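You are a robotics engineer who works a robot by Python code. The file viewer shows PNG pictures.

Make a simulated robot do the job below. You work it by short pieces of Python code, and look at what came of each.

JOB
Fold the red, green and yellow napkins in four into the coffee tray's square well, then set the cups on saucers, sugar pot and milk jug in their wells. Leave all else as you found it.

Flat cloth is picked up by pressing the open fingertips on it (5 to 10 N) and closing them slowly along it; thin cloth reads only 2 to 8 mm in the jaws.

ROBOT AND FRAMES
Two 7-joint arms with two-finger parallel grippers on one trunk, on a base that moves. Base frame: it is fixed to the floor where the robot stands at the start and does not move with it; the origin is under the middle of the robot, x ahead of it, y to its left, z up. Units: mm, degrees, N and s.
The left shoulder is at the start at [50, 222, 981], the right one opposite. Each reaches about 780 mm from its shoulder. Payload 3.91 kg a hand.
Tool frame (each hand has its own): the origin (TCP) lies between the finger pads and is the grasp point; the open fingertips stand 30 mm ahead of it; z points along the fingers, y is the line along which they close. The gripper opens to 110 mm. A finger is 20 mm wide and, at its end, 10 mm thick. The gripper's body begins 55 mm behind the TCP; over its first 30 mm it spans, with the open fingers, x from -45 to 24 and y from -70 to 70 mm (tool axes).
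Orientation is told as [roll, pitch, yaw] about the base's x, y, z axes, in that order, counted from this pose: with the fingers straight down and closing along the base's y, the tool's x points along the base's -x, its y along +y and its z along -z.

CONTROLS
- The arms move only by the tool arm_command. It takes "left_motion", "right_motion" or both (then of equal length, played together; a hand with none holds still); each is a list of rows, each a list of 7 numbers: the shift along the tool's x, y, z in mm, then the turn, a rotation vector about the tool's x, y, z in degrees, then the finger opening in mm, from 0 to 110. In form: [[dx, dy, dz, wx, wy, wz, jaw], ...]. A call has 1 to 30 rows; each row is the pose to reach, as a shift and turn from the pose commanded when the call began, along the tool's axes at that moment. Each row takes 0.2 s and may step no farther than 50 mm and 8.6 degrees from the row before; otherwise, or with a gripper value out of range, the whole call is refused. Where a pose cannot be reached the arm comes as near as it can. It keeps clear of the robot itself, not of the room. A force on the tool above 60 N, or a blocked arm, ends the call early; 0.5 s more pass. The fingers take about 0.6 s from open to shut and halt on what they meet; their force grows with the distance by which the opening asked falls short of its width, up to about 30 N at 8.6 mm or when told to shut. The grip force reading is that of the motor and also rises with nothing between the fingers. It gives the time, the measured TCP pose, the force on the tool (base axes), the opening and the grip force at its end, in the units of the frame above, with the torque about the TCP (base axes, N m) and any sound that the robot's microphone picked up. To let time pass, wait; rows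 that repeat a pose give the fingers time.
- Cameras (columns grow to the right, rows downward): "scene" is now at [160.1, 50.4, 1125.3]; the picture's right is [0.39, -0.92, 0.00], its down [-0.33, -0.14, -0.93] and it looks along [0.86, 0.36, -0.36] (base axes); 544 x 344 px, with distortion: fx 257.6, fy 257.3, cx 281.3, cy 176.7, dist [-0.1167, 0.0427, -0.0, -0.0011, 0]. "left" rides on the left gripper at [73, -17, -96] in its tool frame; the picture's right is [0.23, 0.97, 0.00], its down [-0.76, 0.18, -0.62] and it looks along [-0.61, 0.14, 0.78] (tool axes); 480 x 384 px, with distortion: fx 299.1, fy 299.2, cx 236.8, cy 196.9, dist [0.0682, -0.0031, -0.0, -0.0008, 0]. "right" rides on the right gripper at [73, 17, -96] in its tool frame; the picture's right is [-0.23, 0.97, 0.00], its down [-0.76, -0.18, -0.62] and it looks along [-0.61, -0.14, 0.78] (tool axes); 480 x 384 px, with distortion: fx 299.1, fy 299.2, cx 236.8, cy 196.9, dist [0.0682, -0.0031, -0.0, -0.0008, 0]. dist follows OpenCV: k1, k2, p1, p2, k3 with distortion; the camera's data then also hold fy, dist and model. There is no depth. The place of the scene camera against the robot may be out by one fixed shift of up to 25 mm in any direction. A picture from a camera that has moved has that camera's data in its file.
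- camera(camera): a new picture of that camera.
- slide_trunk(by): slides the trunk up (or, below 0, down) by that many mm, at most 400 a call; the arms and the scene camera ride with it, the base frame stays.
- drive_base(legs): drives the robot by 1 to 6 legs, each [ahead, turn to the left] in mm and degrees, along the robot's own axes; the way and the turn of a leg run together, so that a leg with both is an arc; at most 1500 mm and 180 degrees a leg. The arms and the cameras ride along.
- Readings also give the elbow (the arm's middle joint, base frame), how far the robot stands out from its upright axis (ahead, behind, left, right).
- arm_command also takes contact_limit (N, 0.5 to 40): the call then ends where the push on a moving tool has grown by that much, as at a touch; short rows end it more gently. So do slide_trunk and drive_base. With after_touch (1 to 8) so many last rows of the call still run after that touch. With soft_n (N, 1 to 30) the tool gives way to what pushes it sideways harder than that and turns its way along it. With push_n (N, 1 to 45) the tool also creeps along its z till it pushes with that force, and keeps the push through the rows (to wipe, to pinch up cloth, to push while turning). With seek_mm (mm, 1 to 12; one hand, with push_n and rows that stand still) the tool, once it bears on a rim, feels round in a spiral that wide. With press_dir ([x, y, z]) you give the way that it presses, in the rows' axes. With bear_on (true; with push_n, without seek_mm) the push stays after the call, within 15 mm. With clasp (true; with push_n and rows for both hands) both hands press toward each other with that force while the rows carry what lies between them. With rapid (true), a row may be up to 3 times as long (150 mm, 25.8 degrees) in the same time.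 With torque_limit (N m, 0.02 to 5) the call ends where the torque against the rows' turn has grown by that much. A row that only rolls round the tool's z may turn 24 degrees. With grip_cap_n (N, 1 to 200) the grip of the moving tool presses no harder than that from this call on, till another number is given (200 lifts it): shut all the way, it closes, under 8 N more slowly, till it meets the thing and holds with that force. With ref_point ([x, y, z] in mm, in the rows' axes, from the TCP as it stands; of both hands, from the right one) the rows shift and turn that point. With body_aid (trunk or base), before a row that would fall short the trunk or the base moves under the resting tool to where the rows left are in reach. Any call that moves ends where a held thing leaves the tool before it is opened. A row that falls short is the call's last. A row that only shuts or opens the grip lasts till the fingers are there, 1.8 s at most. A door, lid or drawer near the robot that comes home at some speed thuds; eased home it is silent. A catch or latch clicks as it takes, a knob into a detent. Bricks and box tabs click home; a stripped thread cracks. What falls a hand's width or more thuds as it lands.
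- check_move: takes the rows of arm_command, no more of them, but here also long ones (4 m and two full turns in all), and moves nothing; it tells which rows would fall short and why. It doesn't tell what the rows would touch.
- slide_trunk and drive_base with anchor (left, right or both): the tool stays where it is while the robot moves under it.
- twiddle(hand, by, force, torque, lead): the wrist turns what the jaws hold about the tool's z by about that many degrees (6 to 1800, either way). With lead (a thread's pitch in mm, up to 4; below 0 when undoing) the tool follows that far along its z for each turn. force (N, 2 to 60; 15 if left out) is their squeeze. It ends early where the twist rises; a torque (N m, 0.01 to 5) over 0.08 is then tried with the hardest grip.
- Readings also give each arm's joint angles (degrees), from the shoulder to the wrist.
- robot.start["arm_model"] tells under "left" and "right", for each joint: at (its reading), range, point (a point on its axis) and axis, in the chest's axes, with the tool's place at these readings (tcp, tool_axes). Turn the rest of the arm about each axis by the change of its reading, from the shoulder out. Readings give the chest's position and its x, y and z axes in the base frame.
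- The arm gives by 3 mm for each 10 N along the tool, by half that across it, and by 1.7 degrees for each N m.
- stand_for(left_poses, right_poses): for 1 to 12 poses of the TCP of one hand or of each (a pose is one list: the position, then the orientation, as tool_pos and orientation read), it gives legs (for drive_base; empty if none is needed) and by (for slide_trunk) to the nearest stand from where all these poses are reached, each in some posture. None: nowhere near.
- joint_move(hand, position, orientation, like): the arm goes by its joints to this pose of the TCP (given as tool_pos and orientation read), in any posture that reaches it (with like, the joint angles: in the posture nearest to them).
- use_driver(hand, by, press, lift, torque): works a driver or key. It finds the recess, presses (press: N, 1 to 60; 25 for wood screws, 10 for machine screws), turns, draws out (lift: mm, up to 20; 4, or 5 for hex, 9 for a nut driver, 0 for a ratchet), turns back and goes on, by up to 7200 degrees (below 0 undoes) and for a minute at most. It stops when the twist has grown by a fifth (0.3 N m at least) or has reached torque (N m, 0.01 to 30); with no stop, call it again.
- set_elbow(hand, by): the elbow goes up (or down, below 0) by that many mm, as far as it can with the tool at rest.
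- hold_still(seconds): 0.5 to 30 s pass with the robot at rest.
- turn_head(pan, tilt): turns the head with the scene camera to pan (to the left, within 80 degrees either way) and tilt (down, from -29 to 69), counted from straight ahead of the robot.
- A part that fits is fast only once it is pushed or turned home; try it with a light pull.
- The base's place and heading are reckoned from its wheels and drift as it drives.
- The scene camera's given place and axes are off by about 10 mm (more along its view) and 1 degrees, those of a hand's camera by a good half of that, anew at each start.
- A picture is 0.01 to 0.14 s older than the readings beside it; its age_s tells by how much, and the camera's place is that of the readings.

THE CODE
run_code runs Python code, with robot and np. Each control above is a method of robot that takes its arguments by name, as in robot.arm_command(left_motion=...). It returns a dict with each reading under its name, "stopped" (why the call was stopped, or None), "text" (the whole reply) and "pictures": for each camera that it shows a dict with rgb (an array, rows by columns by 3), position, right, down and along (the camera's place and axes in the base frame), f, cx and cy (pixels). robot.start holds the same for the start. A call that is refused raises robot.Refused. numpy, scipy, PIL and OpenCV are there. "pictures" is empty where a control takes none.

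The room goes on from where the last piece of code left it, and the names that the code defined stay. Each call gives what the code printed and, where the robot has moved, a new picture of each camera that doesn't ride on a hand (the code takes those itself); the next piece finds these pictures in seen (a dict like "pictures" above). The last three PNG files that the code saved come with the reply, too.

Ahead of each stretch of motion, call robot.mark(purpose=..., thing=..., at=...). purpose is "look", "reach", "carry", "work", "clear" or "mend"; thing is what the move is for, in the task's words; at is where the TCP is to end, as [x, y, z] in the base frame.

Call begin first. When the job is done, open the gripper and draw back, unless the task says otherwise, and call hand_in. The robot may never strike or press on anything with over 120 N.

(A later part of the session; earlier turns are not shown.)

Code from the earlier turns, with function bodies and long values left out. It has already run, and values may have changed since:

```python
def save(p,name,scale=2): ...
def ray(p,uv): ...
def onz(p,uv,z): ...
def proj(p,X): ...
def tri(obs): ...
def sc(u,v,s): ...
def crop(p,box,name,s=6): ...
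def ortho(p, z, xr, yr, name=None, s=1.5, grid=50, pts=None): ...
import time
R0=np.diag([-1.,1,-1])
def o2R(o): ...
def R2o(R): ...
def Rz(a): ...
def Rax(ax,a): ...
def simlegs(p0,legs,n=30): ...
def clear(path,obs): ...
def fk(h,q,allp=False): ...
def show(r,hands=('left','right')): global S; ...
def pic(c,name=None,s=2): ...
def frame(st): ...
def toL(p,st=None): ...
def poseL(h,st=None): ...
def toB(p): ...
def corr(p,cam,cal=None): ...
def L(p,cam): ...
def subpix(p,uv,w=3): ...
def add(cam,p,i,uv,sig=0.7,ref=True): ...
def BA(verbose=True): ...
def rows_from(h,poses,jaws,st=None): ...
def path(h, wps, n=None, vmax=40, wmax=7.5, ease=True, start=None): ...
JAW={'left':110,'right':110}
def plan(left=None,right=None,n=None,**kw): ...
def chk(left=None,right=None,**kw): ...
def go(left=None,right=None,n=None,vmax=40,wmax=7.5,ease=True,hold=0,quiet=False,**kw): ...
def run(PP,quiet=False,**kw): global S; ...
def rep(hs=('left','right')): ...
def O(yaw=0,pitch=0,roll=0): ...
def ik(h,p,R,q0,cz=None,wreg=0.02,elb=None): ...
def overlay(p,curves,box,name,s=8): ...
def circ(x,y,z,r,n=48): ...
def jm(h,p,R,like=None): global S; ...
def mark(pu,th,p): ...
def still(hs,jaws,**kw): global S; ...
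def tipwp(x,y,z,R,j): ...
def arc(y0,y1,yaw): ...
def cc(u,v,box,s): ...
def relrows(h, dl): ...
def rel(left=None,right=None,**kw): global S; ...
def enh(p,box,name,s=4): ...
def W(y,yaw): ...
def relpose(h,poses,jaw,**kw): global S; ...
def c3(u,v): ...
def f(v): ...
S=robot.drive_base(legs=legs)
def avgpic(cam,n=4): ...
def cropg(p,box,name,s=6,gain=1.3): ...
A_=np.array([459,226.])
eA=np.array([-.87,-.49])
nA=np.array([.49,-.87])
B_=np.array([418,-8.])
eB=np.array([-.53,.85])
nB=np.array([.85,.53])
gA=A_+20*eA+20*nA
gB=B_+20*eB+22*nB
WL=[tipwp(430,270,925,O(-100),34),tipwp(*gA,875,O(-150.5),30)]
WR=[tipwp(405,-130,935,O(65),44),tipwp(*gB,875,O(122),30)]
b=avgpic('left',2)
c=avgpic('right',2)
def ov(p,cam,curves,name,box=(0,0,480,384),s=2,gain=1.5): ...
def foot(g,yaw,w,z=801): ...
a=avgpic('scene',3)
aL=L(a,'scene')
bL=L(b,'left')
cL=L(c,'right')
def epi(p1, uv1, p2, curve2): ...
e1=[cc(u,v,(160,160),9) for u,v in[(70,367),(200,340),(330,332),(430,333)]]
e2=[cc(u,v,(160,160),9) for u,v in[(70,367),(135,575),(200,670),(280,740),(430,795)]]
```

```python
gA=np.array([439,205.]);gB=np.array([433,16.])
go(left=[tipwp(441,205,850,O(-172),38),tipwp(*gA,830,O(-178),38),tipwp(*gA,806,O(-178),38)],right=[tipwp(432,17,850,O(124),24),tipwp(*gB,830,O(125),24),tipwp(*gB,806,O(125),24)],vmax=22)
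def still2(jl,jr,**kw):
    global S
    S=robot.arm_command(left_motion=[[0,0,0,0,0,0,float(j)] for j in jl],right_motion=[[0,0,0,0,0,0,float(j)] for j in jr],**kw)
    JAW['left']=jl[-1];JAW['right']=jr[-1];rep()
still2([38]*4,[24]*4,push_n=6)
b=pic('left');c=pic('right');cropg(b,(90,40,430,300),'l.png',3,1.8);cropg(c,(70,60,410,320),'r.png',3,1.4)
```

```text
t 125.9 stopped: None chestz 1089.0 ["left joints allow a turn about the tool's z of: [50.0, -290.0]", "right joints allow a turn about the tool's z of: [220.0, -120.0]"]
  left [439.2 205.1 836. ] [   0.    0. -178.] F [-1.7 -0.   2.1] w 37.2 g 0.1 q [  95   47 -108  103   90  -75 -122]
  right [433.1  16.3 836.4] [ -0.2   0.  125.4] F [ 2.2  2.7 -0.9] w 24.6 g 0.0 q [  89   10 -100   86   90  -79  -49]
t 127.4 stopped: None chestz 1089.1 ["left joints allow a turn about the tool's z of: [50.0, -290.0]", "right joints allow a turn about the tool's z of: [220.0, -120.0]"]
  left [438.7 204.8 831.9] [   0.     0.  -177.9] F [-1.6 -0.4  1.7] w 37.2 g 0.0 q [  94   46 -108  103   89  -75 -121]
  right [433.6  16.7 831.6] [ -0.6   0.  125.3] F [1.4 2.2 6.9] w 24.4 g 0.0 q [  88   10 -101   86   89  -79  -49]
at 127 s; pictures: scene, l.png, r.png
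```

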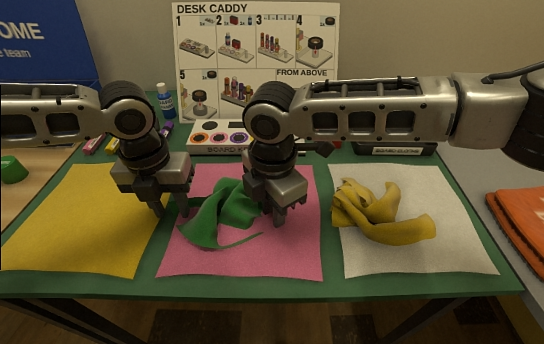

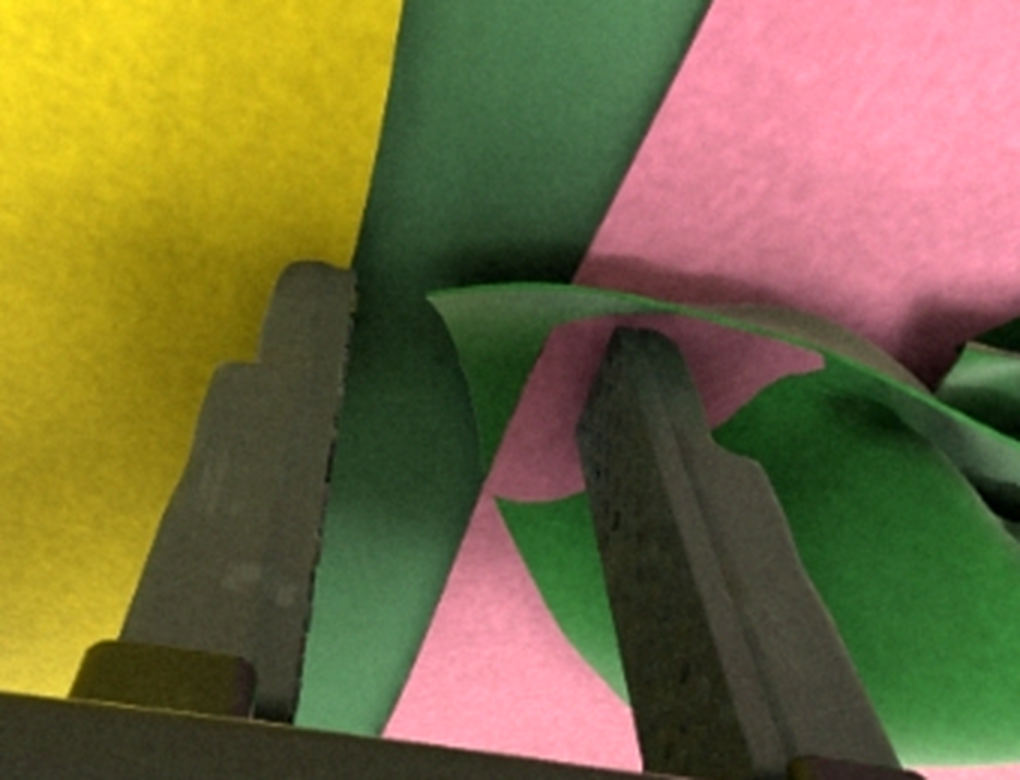

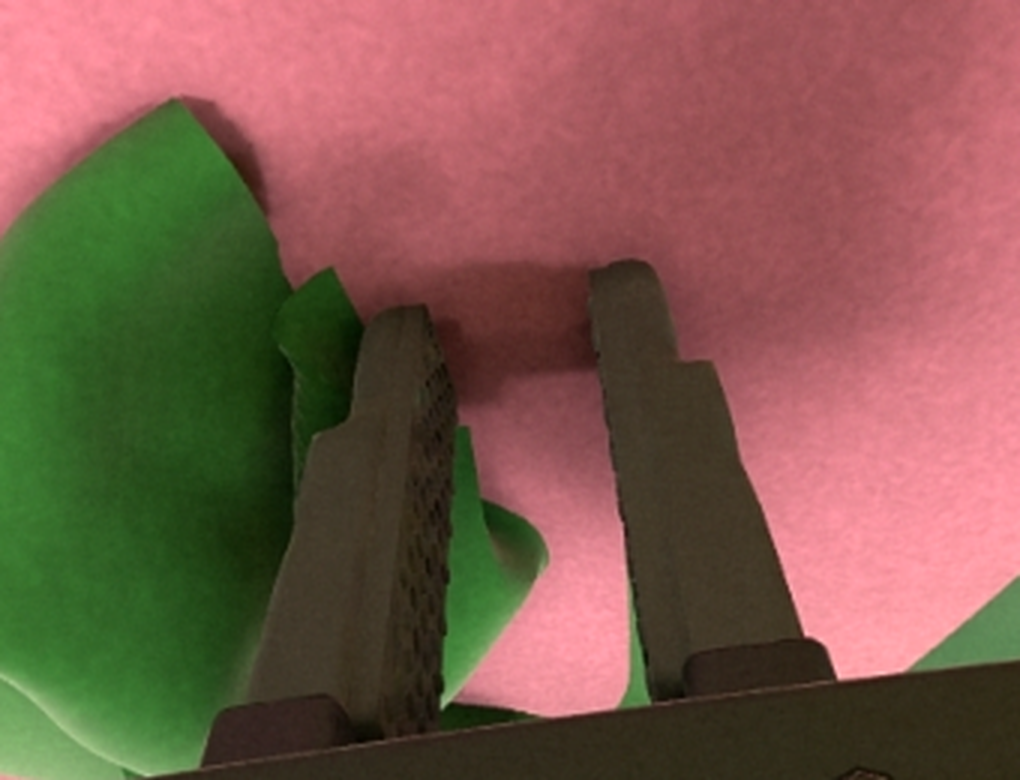

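```python
mark('work','green napkin',(*gA,831))
still2([37,30,23,16,9,0],[24,20,16,12,6,0],push_n=6)
b=pic('left');c=pic('right');cropg(b,(90,40,430,300),'l.png',3,1.8);cropg(c,(70,60,410,320),'r.png',3,1.4)
```

```text
t 134.4 stopped: None chestz 1089.0 ["left joints allow a turn about the tool's z of: [50.0, -290.0]", "right joints allow a turn about the tool's z of: [220.0, -120.0]"]
  left [439.4 204.5 830.8] [   0.3    0.  -177.9] F [-1.8 -1.9  6.1] w 1.7 g 13.0 q [  94   46 -108  103   89  -74 -122]
  right [435.   17.3 831.5] [ -1.1   0.1 125.4] F [5.7 6.2 5.9] w 0.0 g 22.4 q [  88   10 -101   86   88  -78  -49]
at 134 s; pictures: scene, l.png, r.png
```

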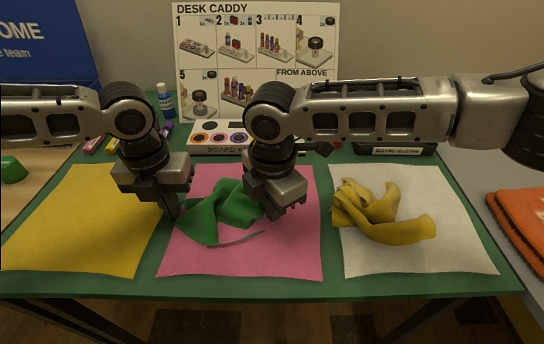

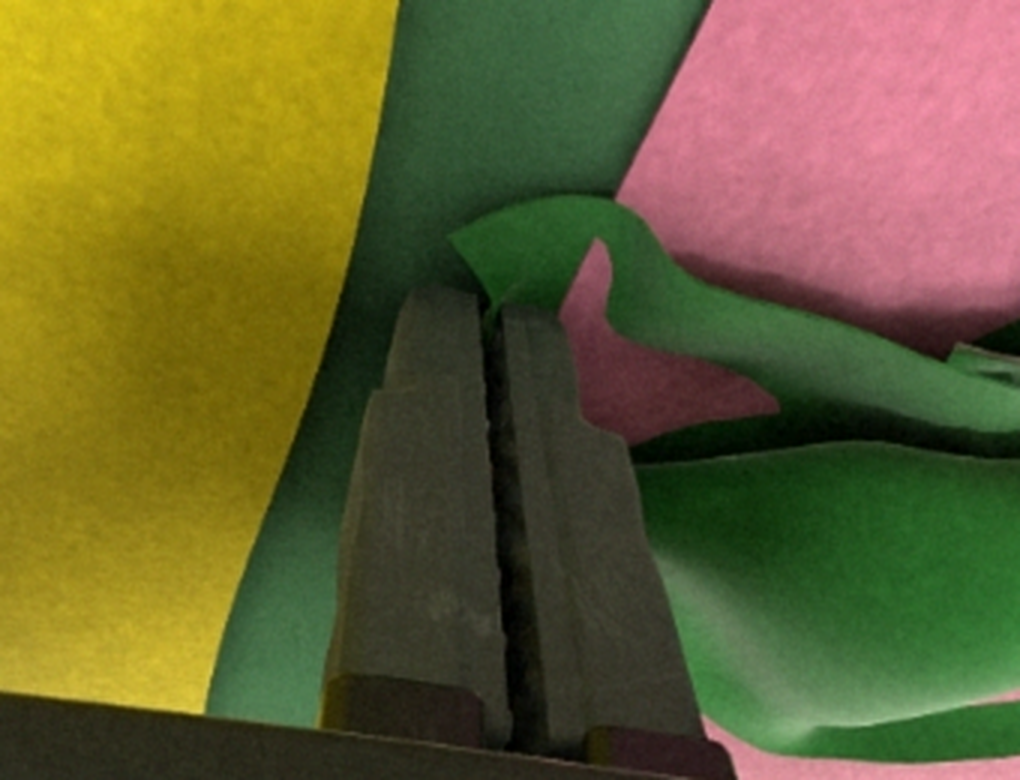

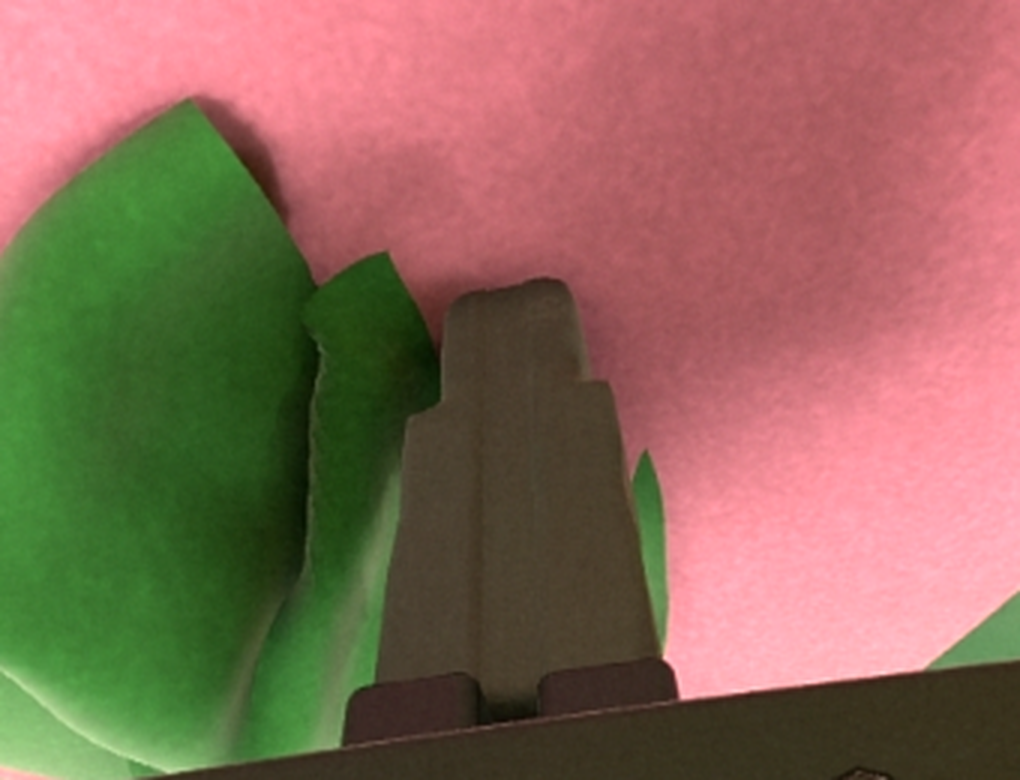

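```python
cL=L(c,'right');a=avgpic('scene',3);aL=L(a,'scene')
print(onz(cL,[cc(u,v,(70,60),3) for u,v in[(646,450),(665,520),(668,620),(388,252),(440,370)]],802))
ortho(aL,802,(330,560),(-60,240),'o1.png',4,25)
```

```text
[[405.9  31.3 802. ]
 [394.3  45.4 802. ]
 [379.5  71.2 802. ]
 [460.3  11.5 802. ]
 [445.6  29.  802. ]]
at 134 s; pictures: o1.png
```

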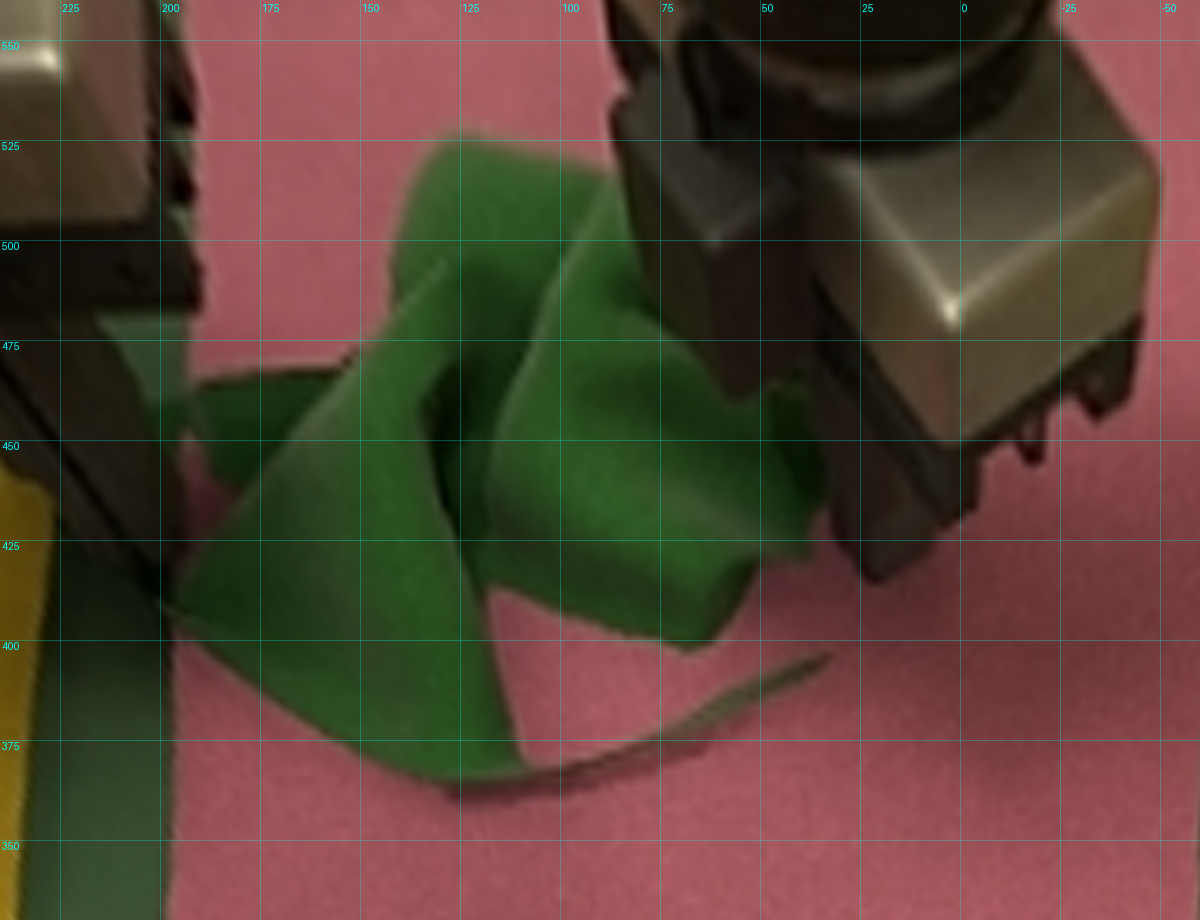

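```python
mark('carry','green napkin',(420,110,1120))
go(right=[tipwp(434,16,808,O(125),14),tipwp(430,5,880,O(120),30),tipwp(400,-130,930,O(80),50)],left=[tipwp(439,204,806,O(-178),0),tipwp(438,200,835,O(-176),0),tipwp(430,185,890,O(-165),0)],vmax=30)
b=pic('left');cropg(b,(90,20,430,300),'l.png',3,1.8)
WL=[tipwp(420,150,1000,O(-130,-15),0),tipwp(420,110,1100,O(-95,-35),0)]
chk(left=WL)
```

```text
t 136.9 stopped: None chestz 1091.7 ["left joints allow a turn about the tool's z of: [60.0, -280.0]", "right joints allow a turn about the tool's z of: [180.0, -160.0]"]
  left [429.7 185.1 918.4] [  -0.1    0.  -165.3] F [-2.5 -0.7  1.4] w 1.7 g 12.7 q [ 102   46 -102  107   97  -84 -106]
  right [ 398.9 -130.3  957.2] [ 0.4  0.4 79.4] F [ 1.4  0.9 -0.1] w 49.0 g 0.0 q [103  39 -94 110 101 -90  -8]
13 every row is in reach
at 137 s; pictures: scene, l.png
```

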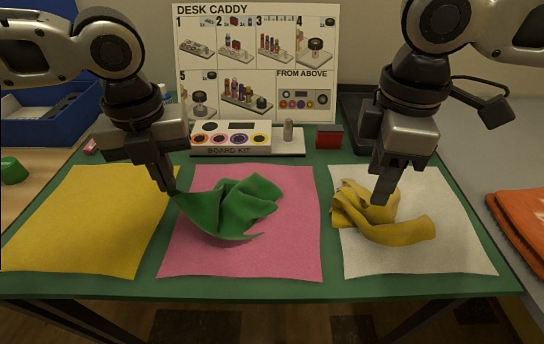

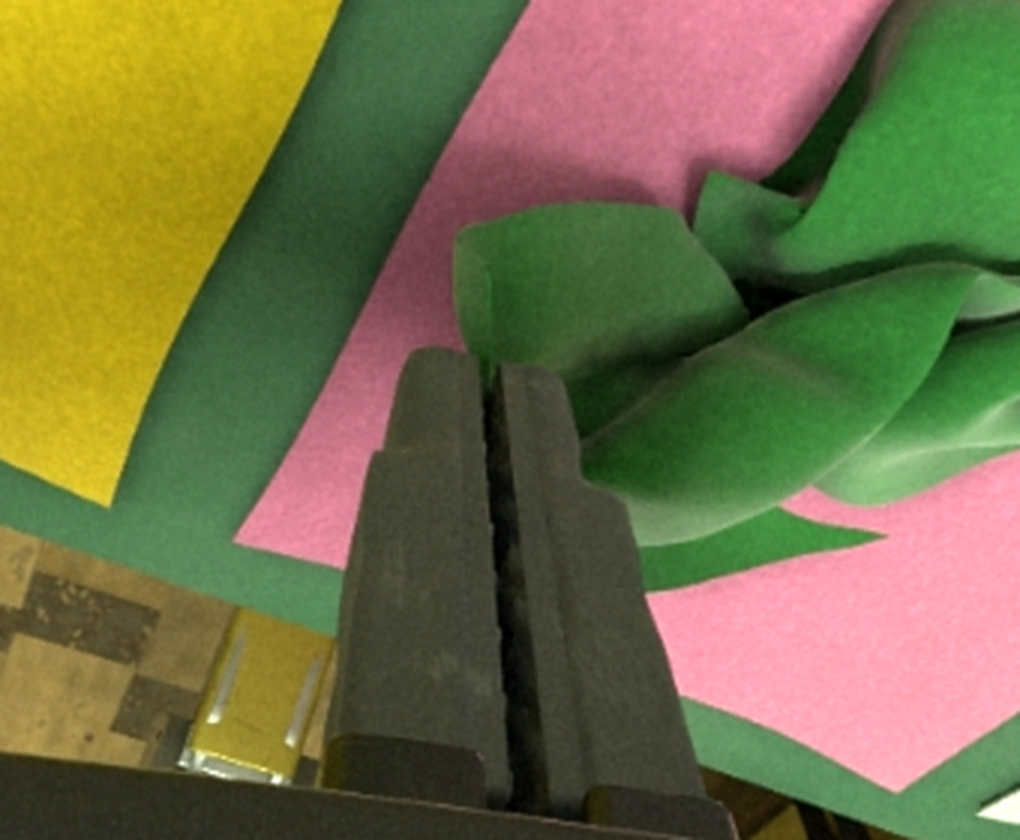

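```python
go(left=WL,vmax=25)
time.sleep(.5)
a=avgpic('scene',2);c=pic('right');b=pic('left')
cropg(a,(100,20,380,290),'c1.png',4,1.5);cropg(c,(0,0,480,384),'r.png',2,1.3);cropg(b,(0,0,480,384),'l.png',2,1.6)
```

```text
t 139.9 stopped: None chestz 1091.7 ["left joints allow a turn about the tool's z of: [150.0, -180.0]"]
  left [ 402.   109.  1124.7] [ 35.    2.8 -94. ] F [-2.9 -1.6  0.4] w 1.7 g 12.2 q [130  38 -92 120  94 -89 -13]
at 142 s; pictures: scene, c1.png, r.png, l.png
```

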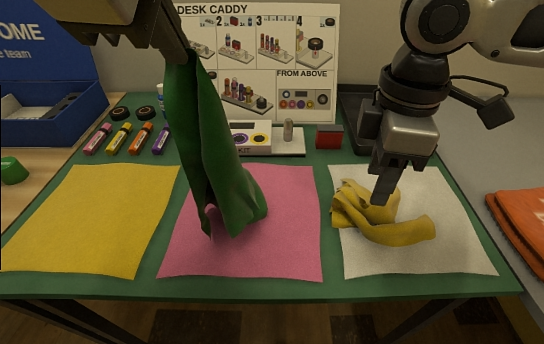

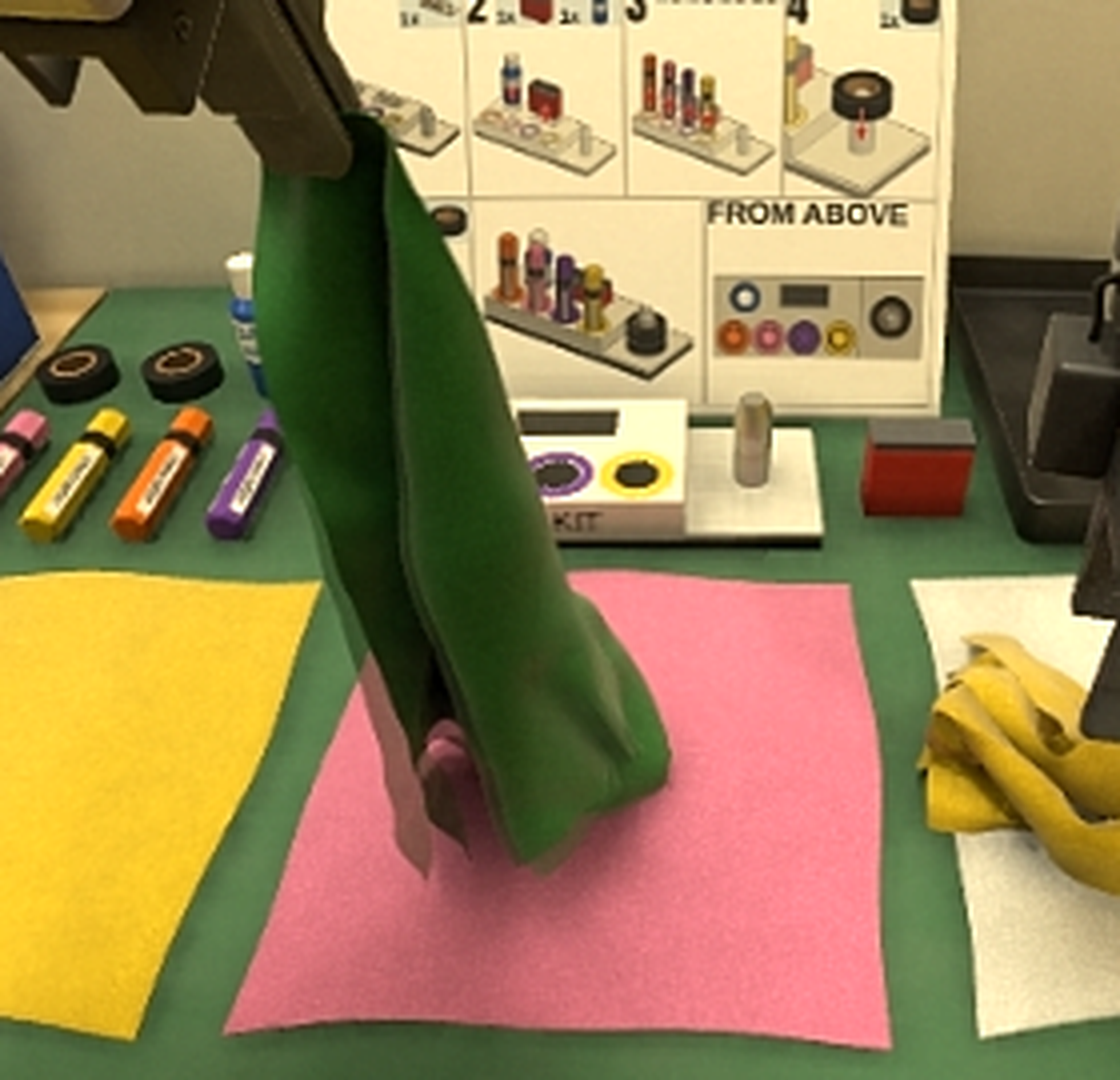

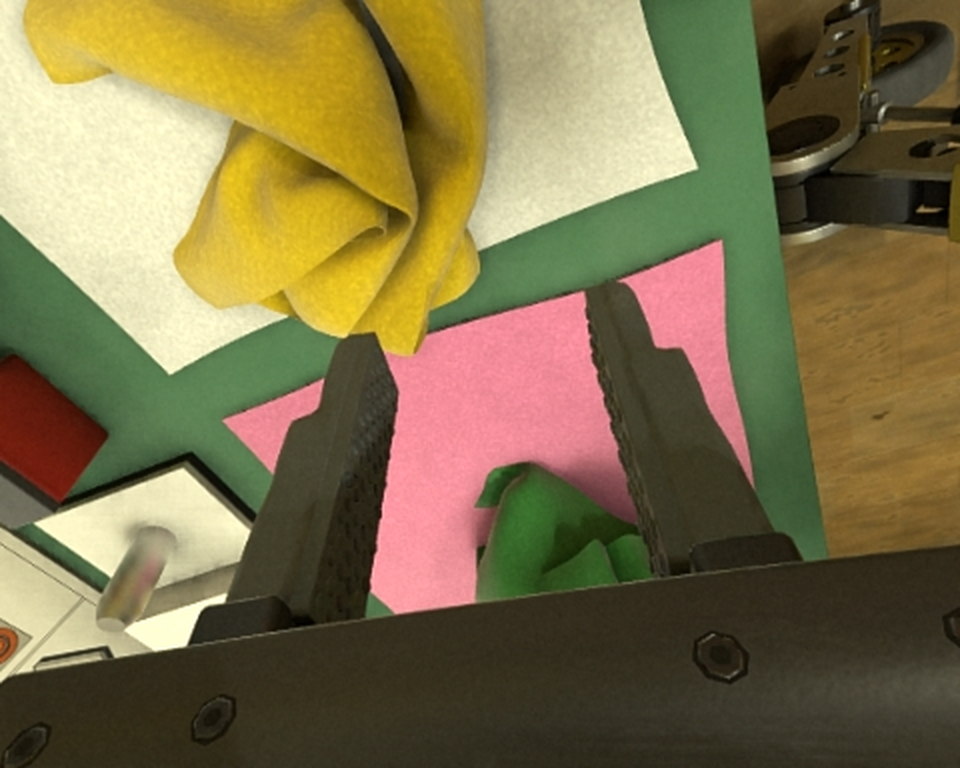

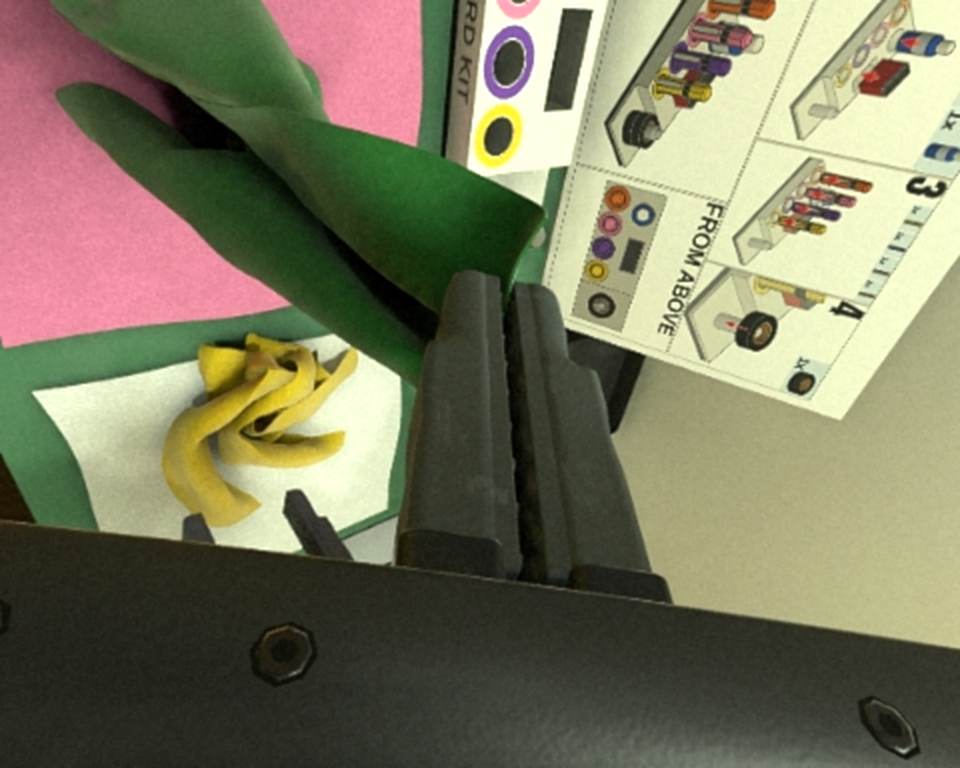

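```python
GSTAND=tuple(S['robot x, y, heading'])
mark('carry','green napkin',(140,50,1130))
S=robot.drive_base(legs=[[-400,0]]);rep([])
WL=[tipwp(470,60,1110,O(-20,-30),0)];WR=[tipwp(380,-200,900,O(60,-25),50)]
chk(left=WL,right=WR)
go(left=WL,right=WR,vmax=25)
time.sleep(1.5)
a=avgpic('scene',2);c=pic('right');b=pic('left')
cropg(a,(140,20,420,290),'c1.png',4,1.6);cropg(c,(0,0,480,384),'r.png',2,1.5);cropg(b,(0,0,480,384),'l.png',2,1.6)
```

```text
t 144.9 stopped: None chestz 1091.7 []
12 every row is in reach
t 148.3 stopped: None chestz 1092.2 ["left joints allow a turn about the tool's z of: [220.0, -120.0]", "right joints allow a turn about the tool's z of: [150.0, -200.0]"]
  left [ 454.7   60.1 1136.4] [ 11.1 -28.2 -22.9] F [-0.6 -1.3  1.4] w 1.7 g 13.2 q [128  26 -95 100  97 -87  54]
  right [ 367.5 -200.1  927.2] [-22.  -12.3  62.2] F [ 1.7  2.  -1.3] w 49.0 g 0.1 q [100  62 -98 140  68 -82  20]
at 151 s; pictures: scene, c1.png, r.png, l.png
```

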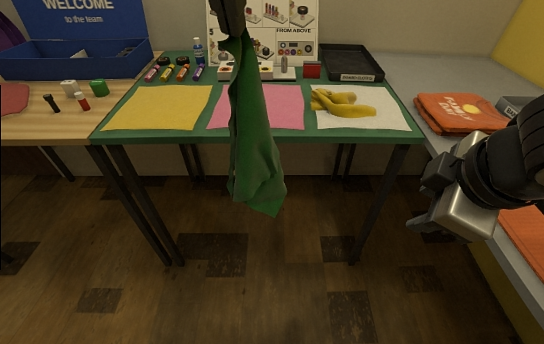

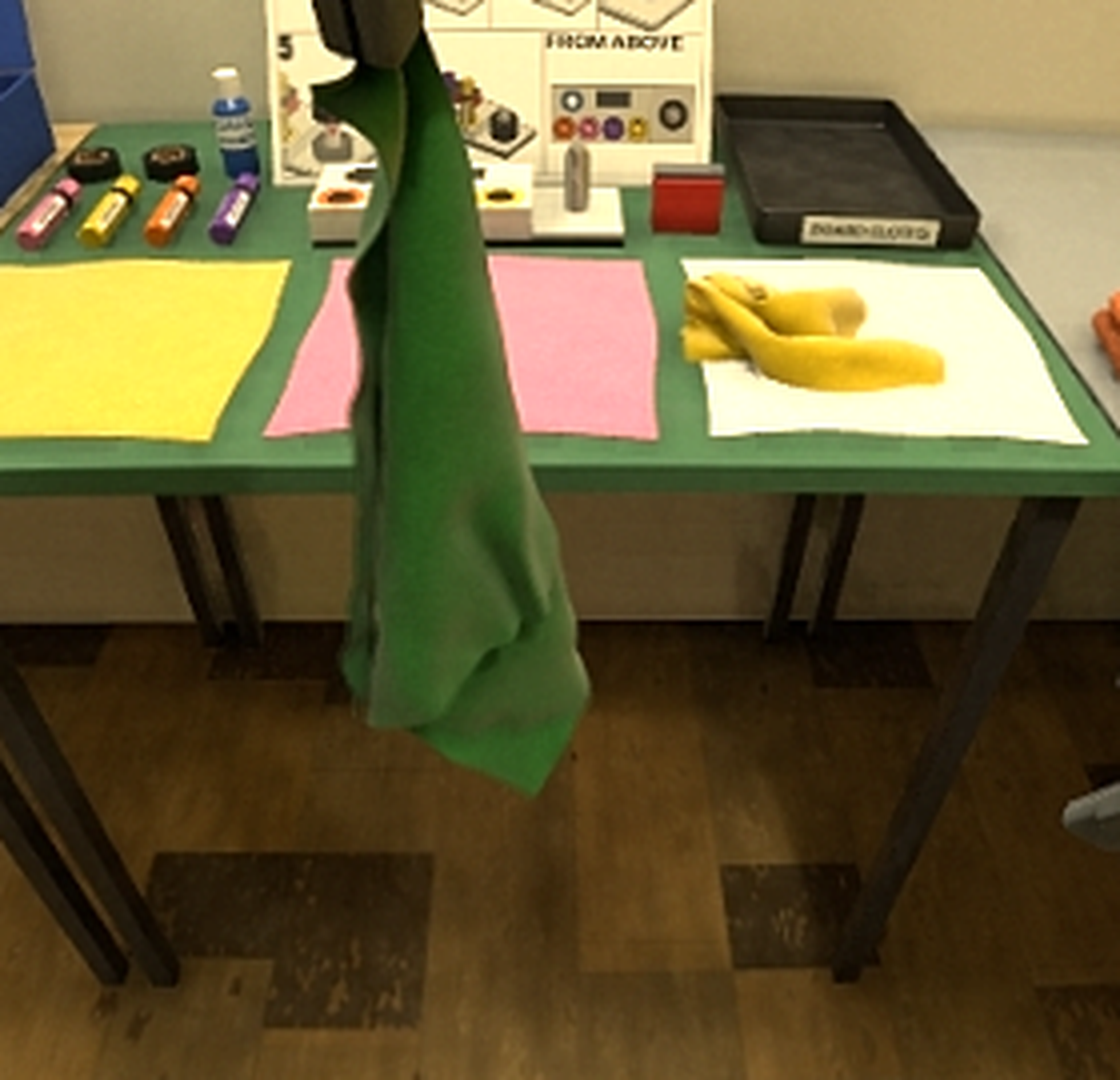

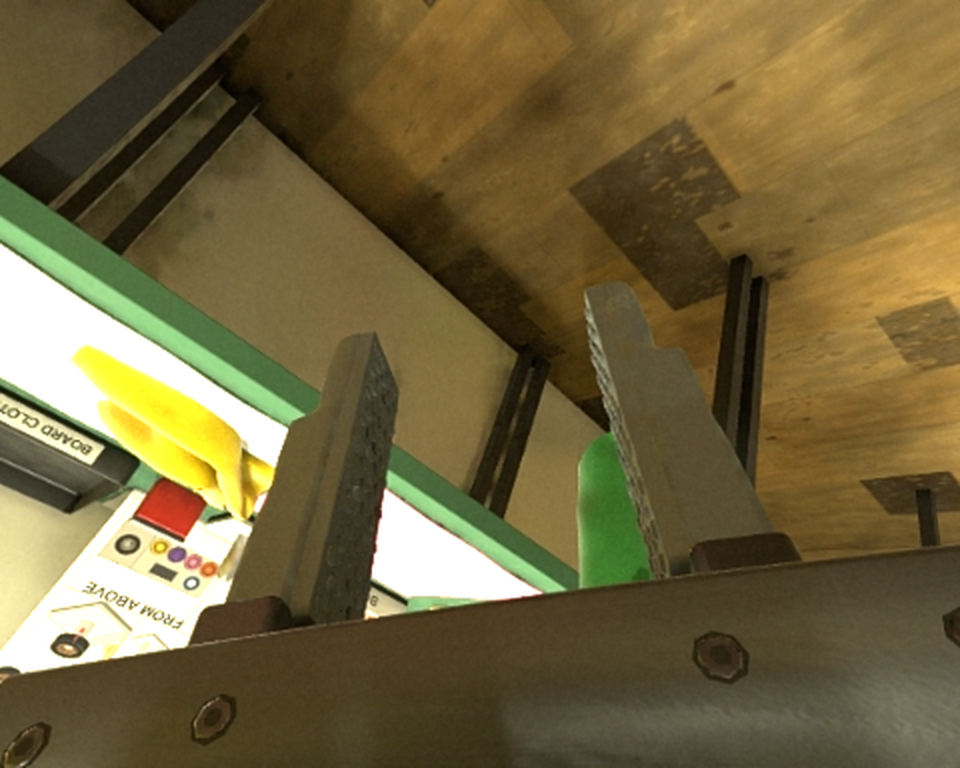

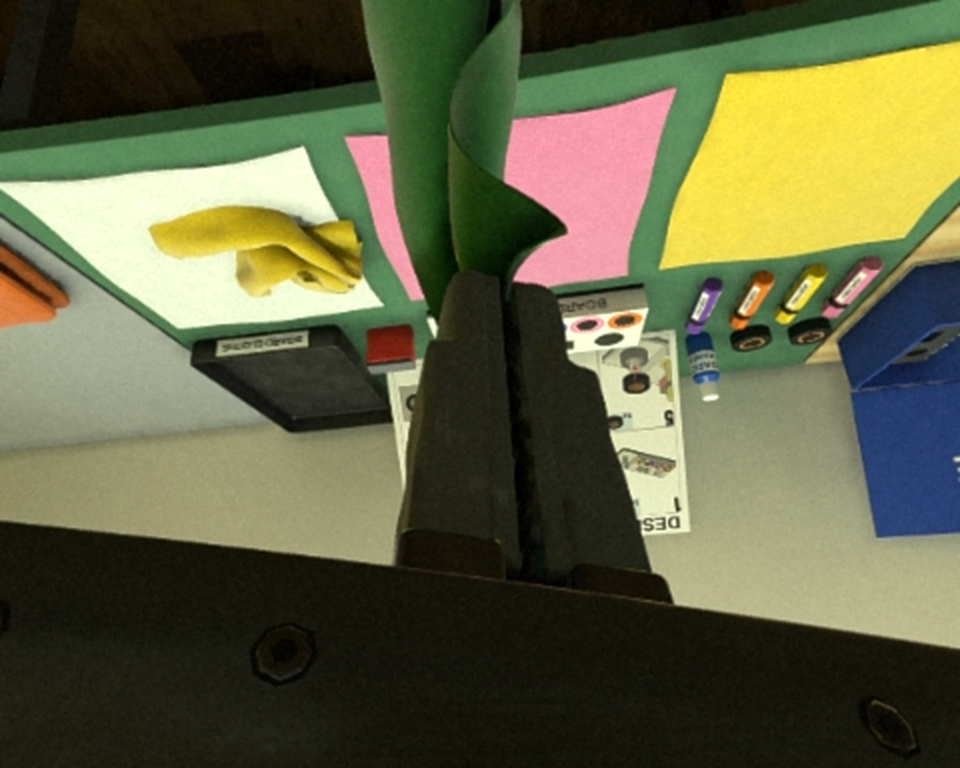

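```python
def H(head,elev,roll=0): return Rz(head)@Rax([0,1,0],-elev)@R0@Rz(roll)
WL=[tipwp(480,50,1110,O(65,-28),0)];WR=[tipwp(365,-70,825,H(48,78),50)]
chk(left=WL,right=WR)
go(left=WL,right=WR,vmax=25,wmax=6)
time.sleep(2)
a=avgpic('scene',3);c=avgpic('right',2);b=pic('left')
cropg(a,(160,20,400,260),'c1.png',4,1.8);cropg(c,(0,0,480,384),'r.png',2,1.3);cropg(b,(0,0,480,384),'l.png',2,1.6)
```

```text
14 right hand would fall short: row 4, 5, 6, 7, 8 (row 4: joint 4 at its end (1 is at the shoulder); short by 5.0 mm and 2.0 degrees; another posture of the arm reaches the last pose; with body_aid the robot looks for a place from which the rows are in reach)
t 152.1 stopped: None chestz 1092.2 ['right hand out of reach, approached as far as the arm can: row 5 (row 5: joint 4 at its end (1 is at the shoulder); short by 5.0 mm and 2.0 degrees)', "left joints allow a turn about the tool's z of: [250.0, -120.0]", "right joints allow a turn about the tool's z of: [150.0, -210.0]"]
  left [ 457.8   57.5 1136.3] [ -1.4 -29.5   3.6] F [0.3 0.9 1.8] w 1.7 g 12.6 q [128  24 -95  99  97 -88  77]
  right [ 363.4 -174.5  904. ] [-19.8 -28.2  62.8] F [ 1.6  1.8 -1.7] w 49.0 g 0.0 q [ 91  69 -99 144  55 -64  26]
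at 153 s; pictures: scene, c1.png, r.png, l.png
```

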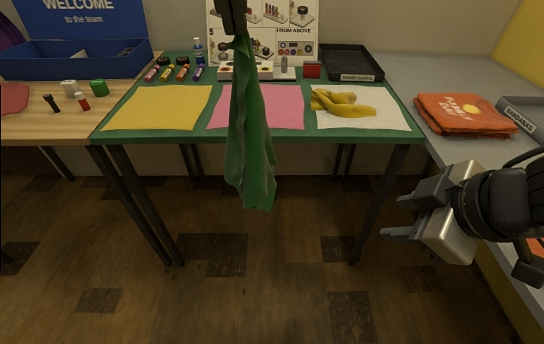

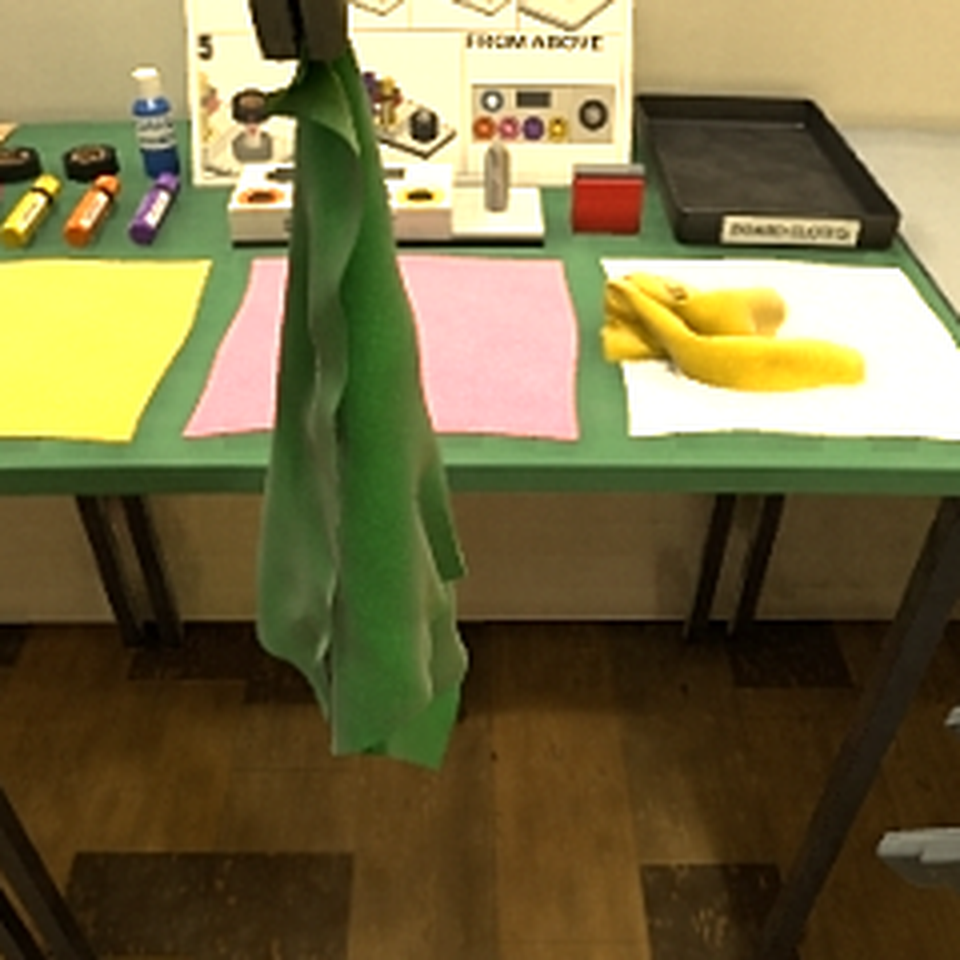

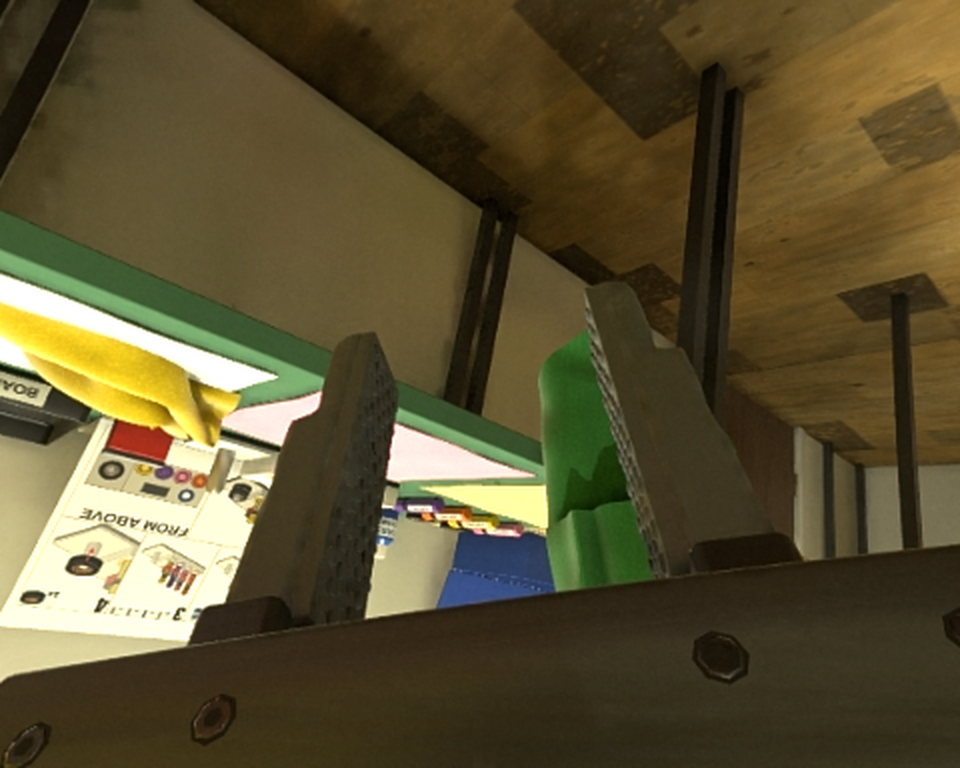

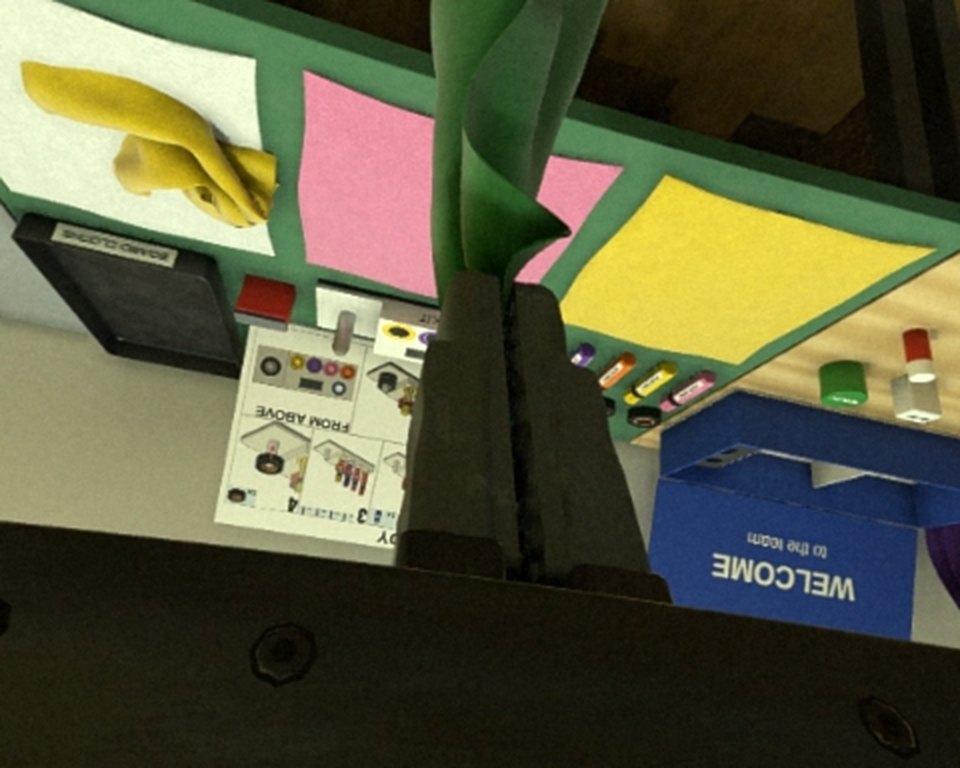

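```python
_go=go
def okmove(left=None,right=None,**kw):
    PP=plan(left,right,**kw)
    m={h+'_motion':rows_from(h,*PP[h]) for h in PP}
    N=len(list(m.values())[0])
    if N>30:
        idx=np.round(np.linspace(0,N-1,30)).astype(int); m={k:[v[i] for i in idx] for k,v in m.items()}
    t=robot.check_move(**m)['text']
    if 'fall short' in t: raise RuntimeError('NOT MOVED: '+t)
def go(left=None,right=None,n=None,vmax=40,wmax=7.5,ease=True,**kw):
    okmove(left,right,n=n,vmax=vmax,wmax=wmax,ease=ease)
    return _go(left,right,n,vmax,wmax,ease,**kw)
WL=[tipwp(490,50,1110,O(65,-28),0)];WR=[tipwp(395,-130,835,H(48,50),50),tipwp(375,-60,820,H(45,76),50)]
go(left=WL,right=WR,vmax=25,wmax=6)
time.sleep(2)
a=avgpic('scene',3);c=avgpic('right',2);b=pic('left')
cropg(a,(160,20,400,260),'c1.png',4,1.8);cropg(c,(0,0,480,384),'r.png',2,1.3);cropg(b,(0,0,480,384),'l.png',2,1.6)
```

```text
t 156.7 stopped: None chestz 1091.9 ["left joints allow a turn about the tool's z of: [300.0, -40.0]", "right joints allow a turn about the tool's z of: [230.0, -300.0]"]
  left [ 475.7   49.7 1136.7] [-25.8 -11.4  67.8] F [0.4 0.9 0.5] w 1.7 g 12.4 q [128  22 -98  93 100 -86 135]
  right [355.9 -80.1 827.5] [ -0.  -75.5  44.6] F [ 1.5 -1.  -1.3] w 49.0 g 0.1 q [ 25  60 -74 131 -40 -26  85]
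at 157 s; pictures: scene, c1.png, r.png, l.png
```

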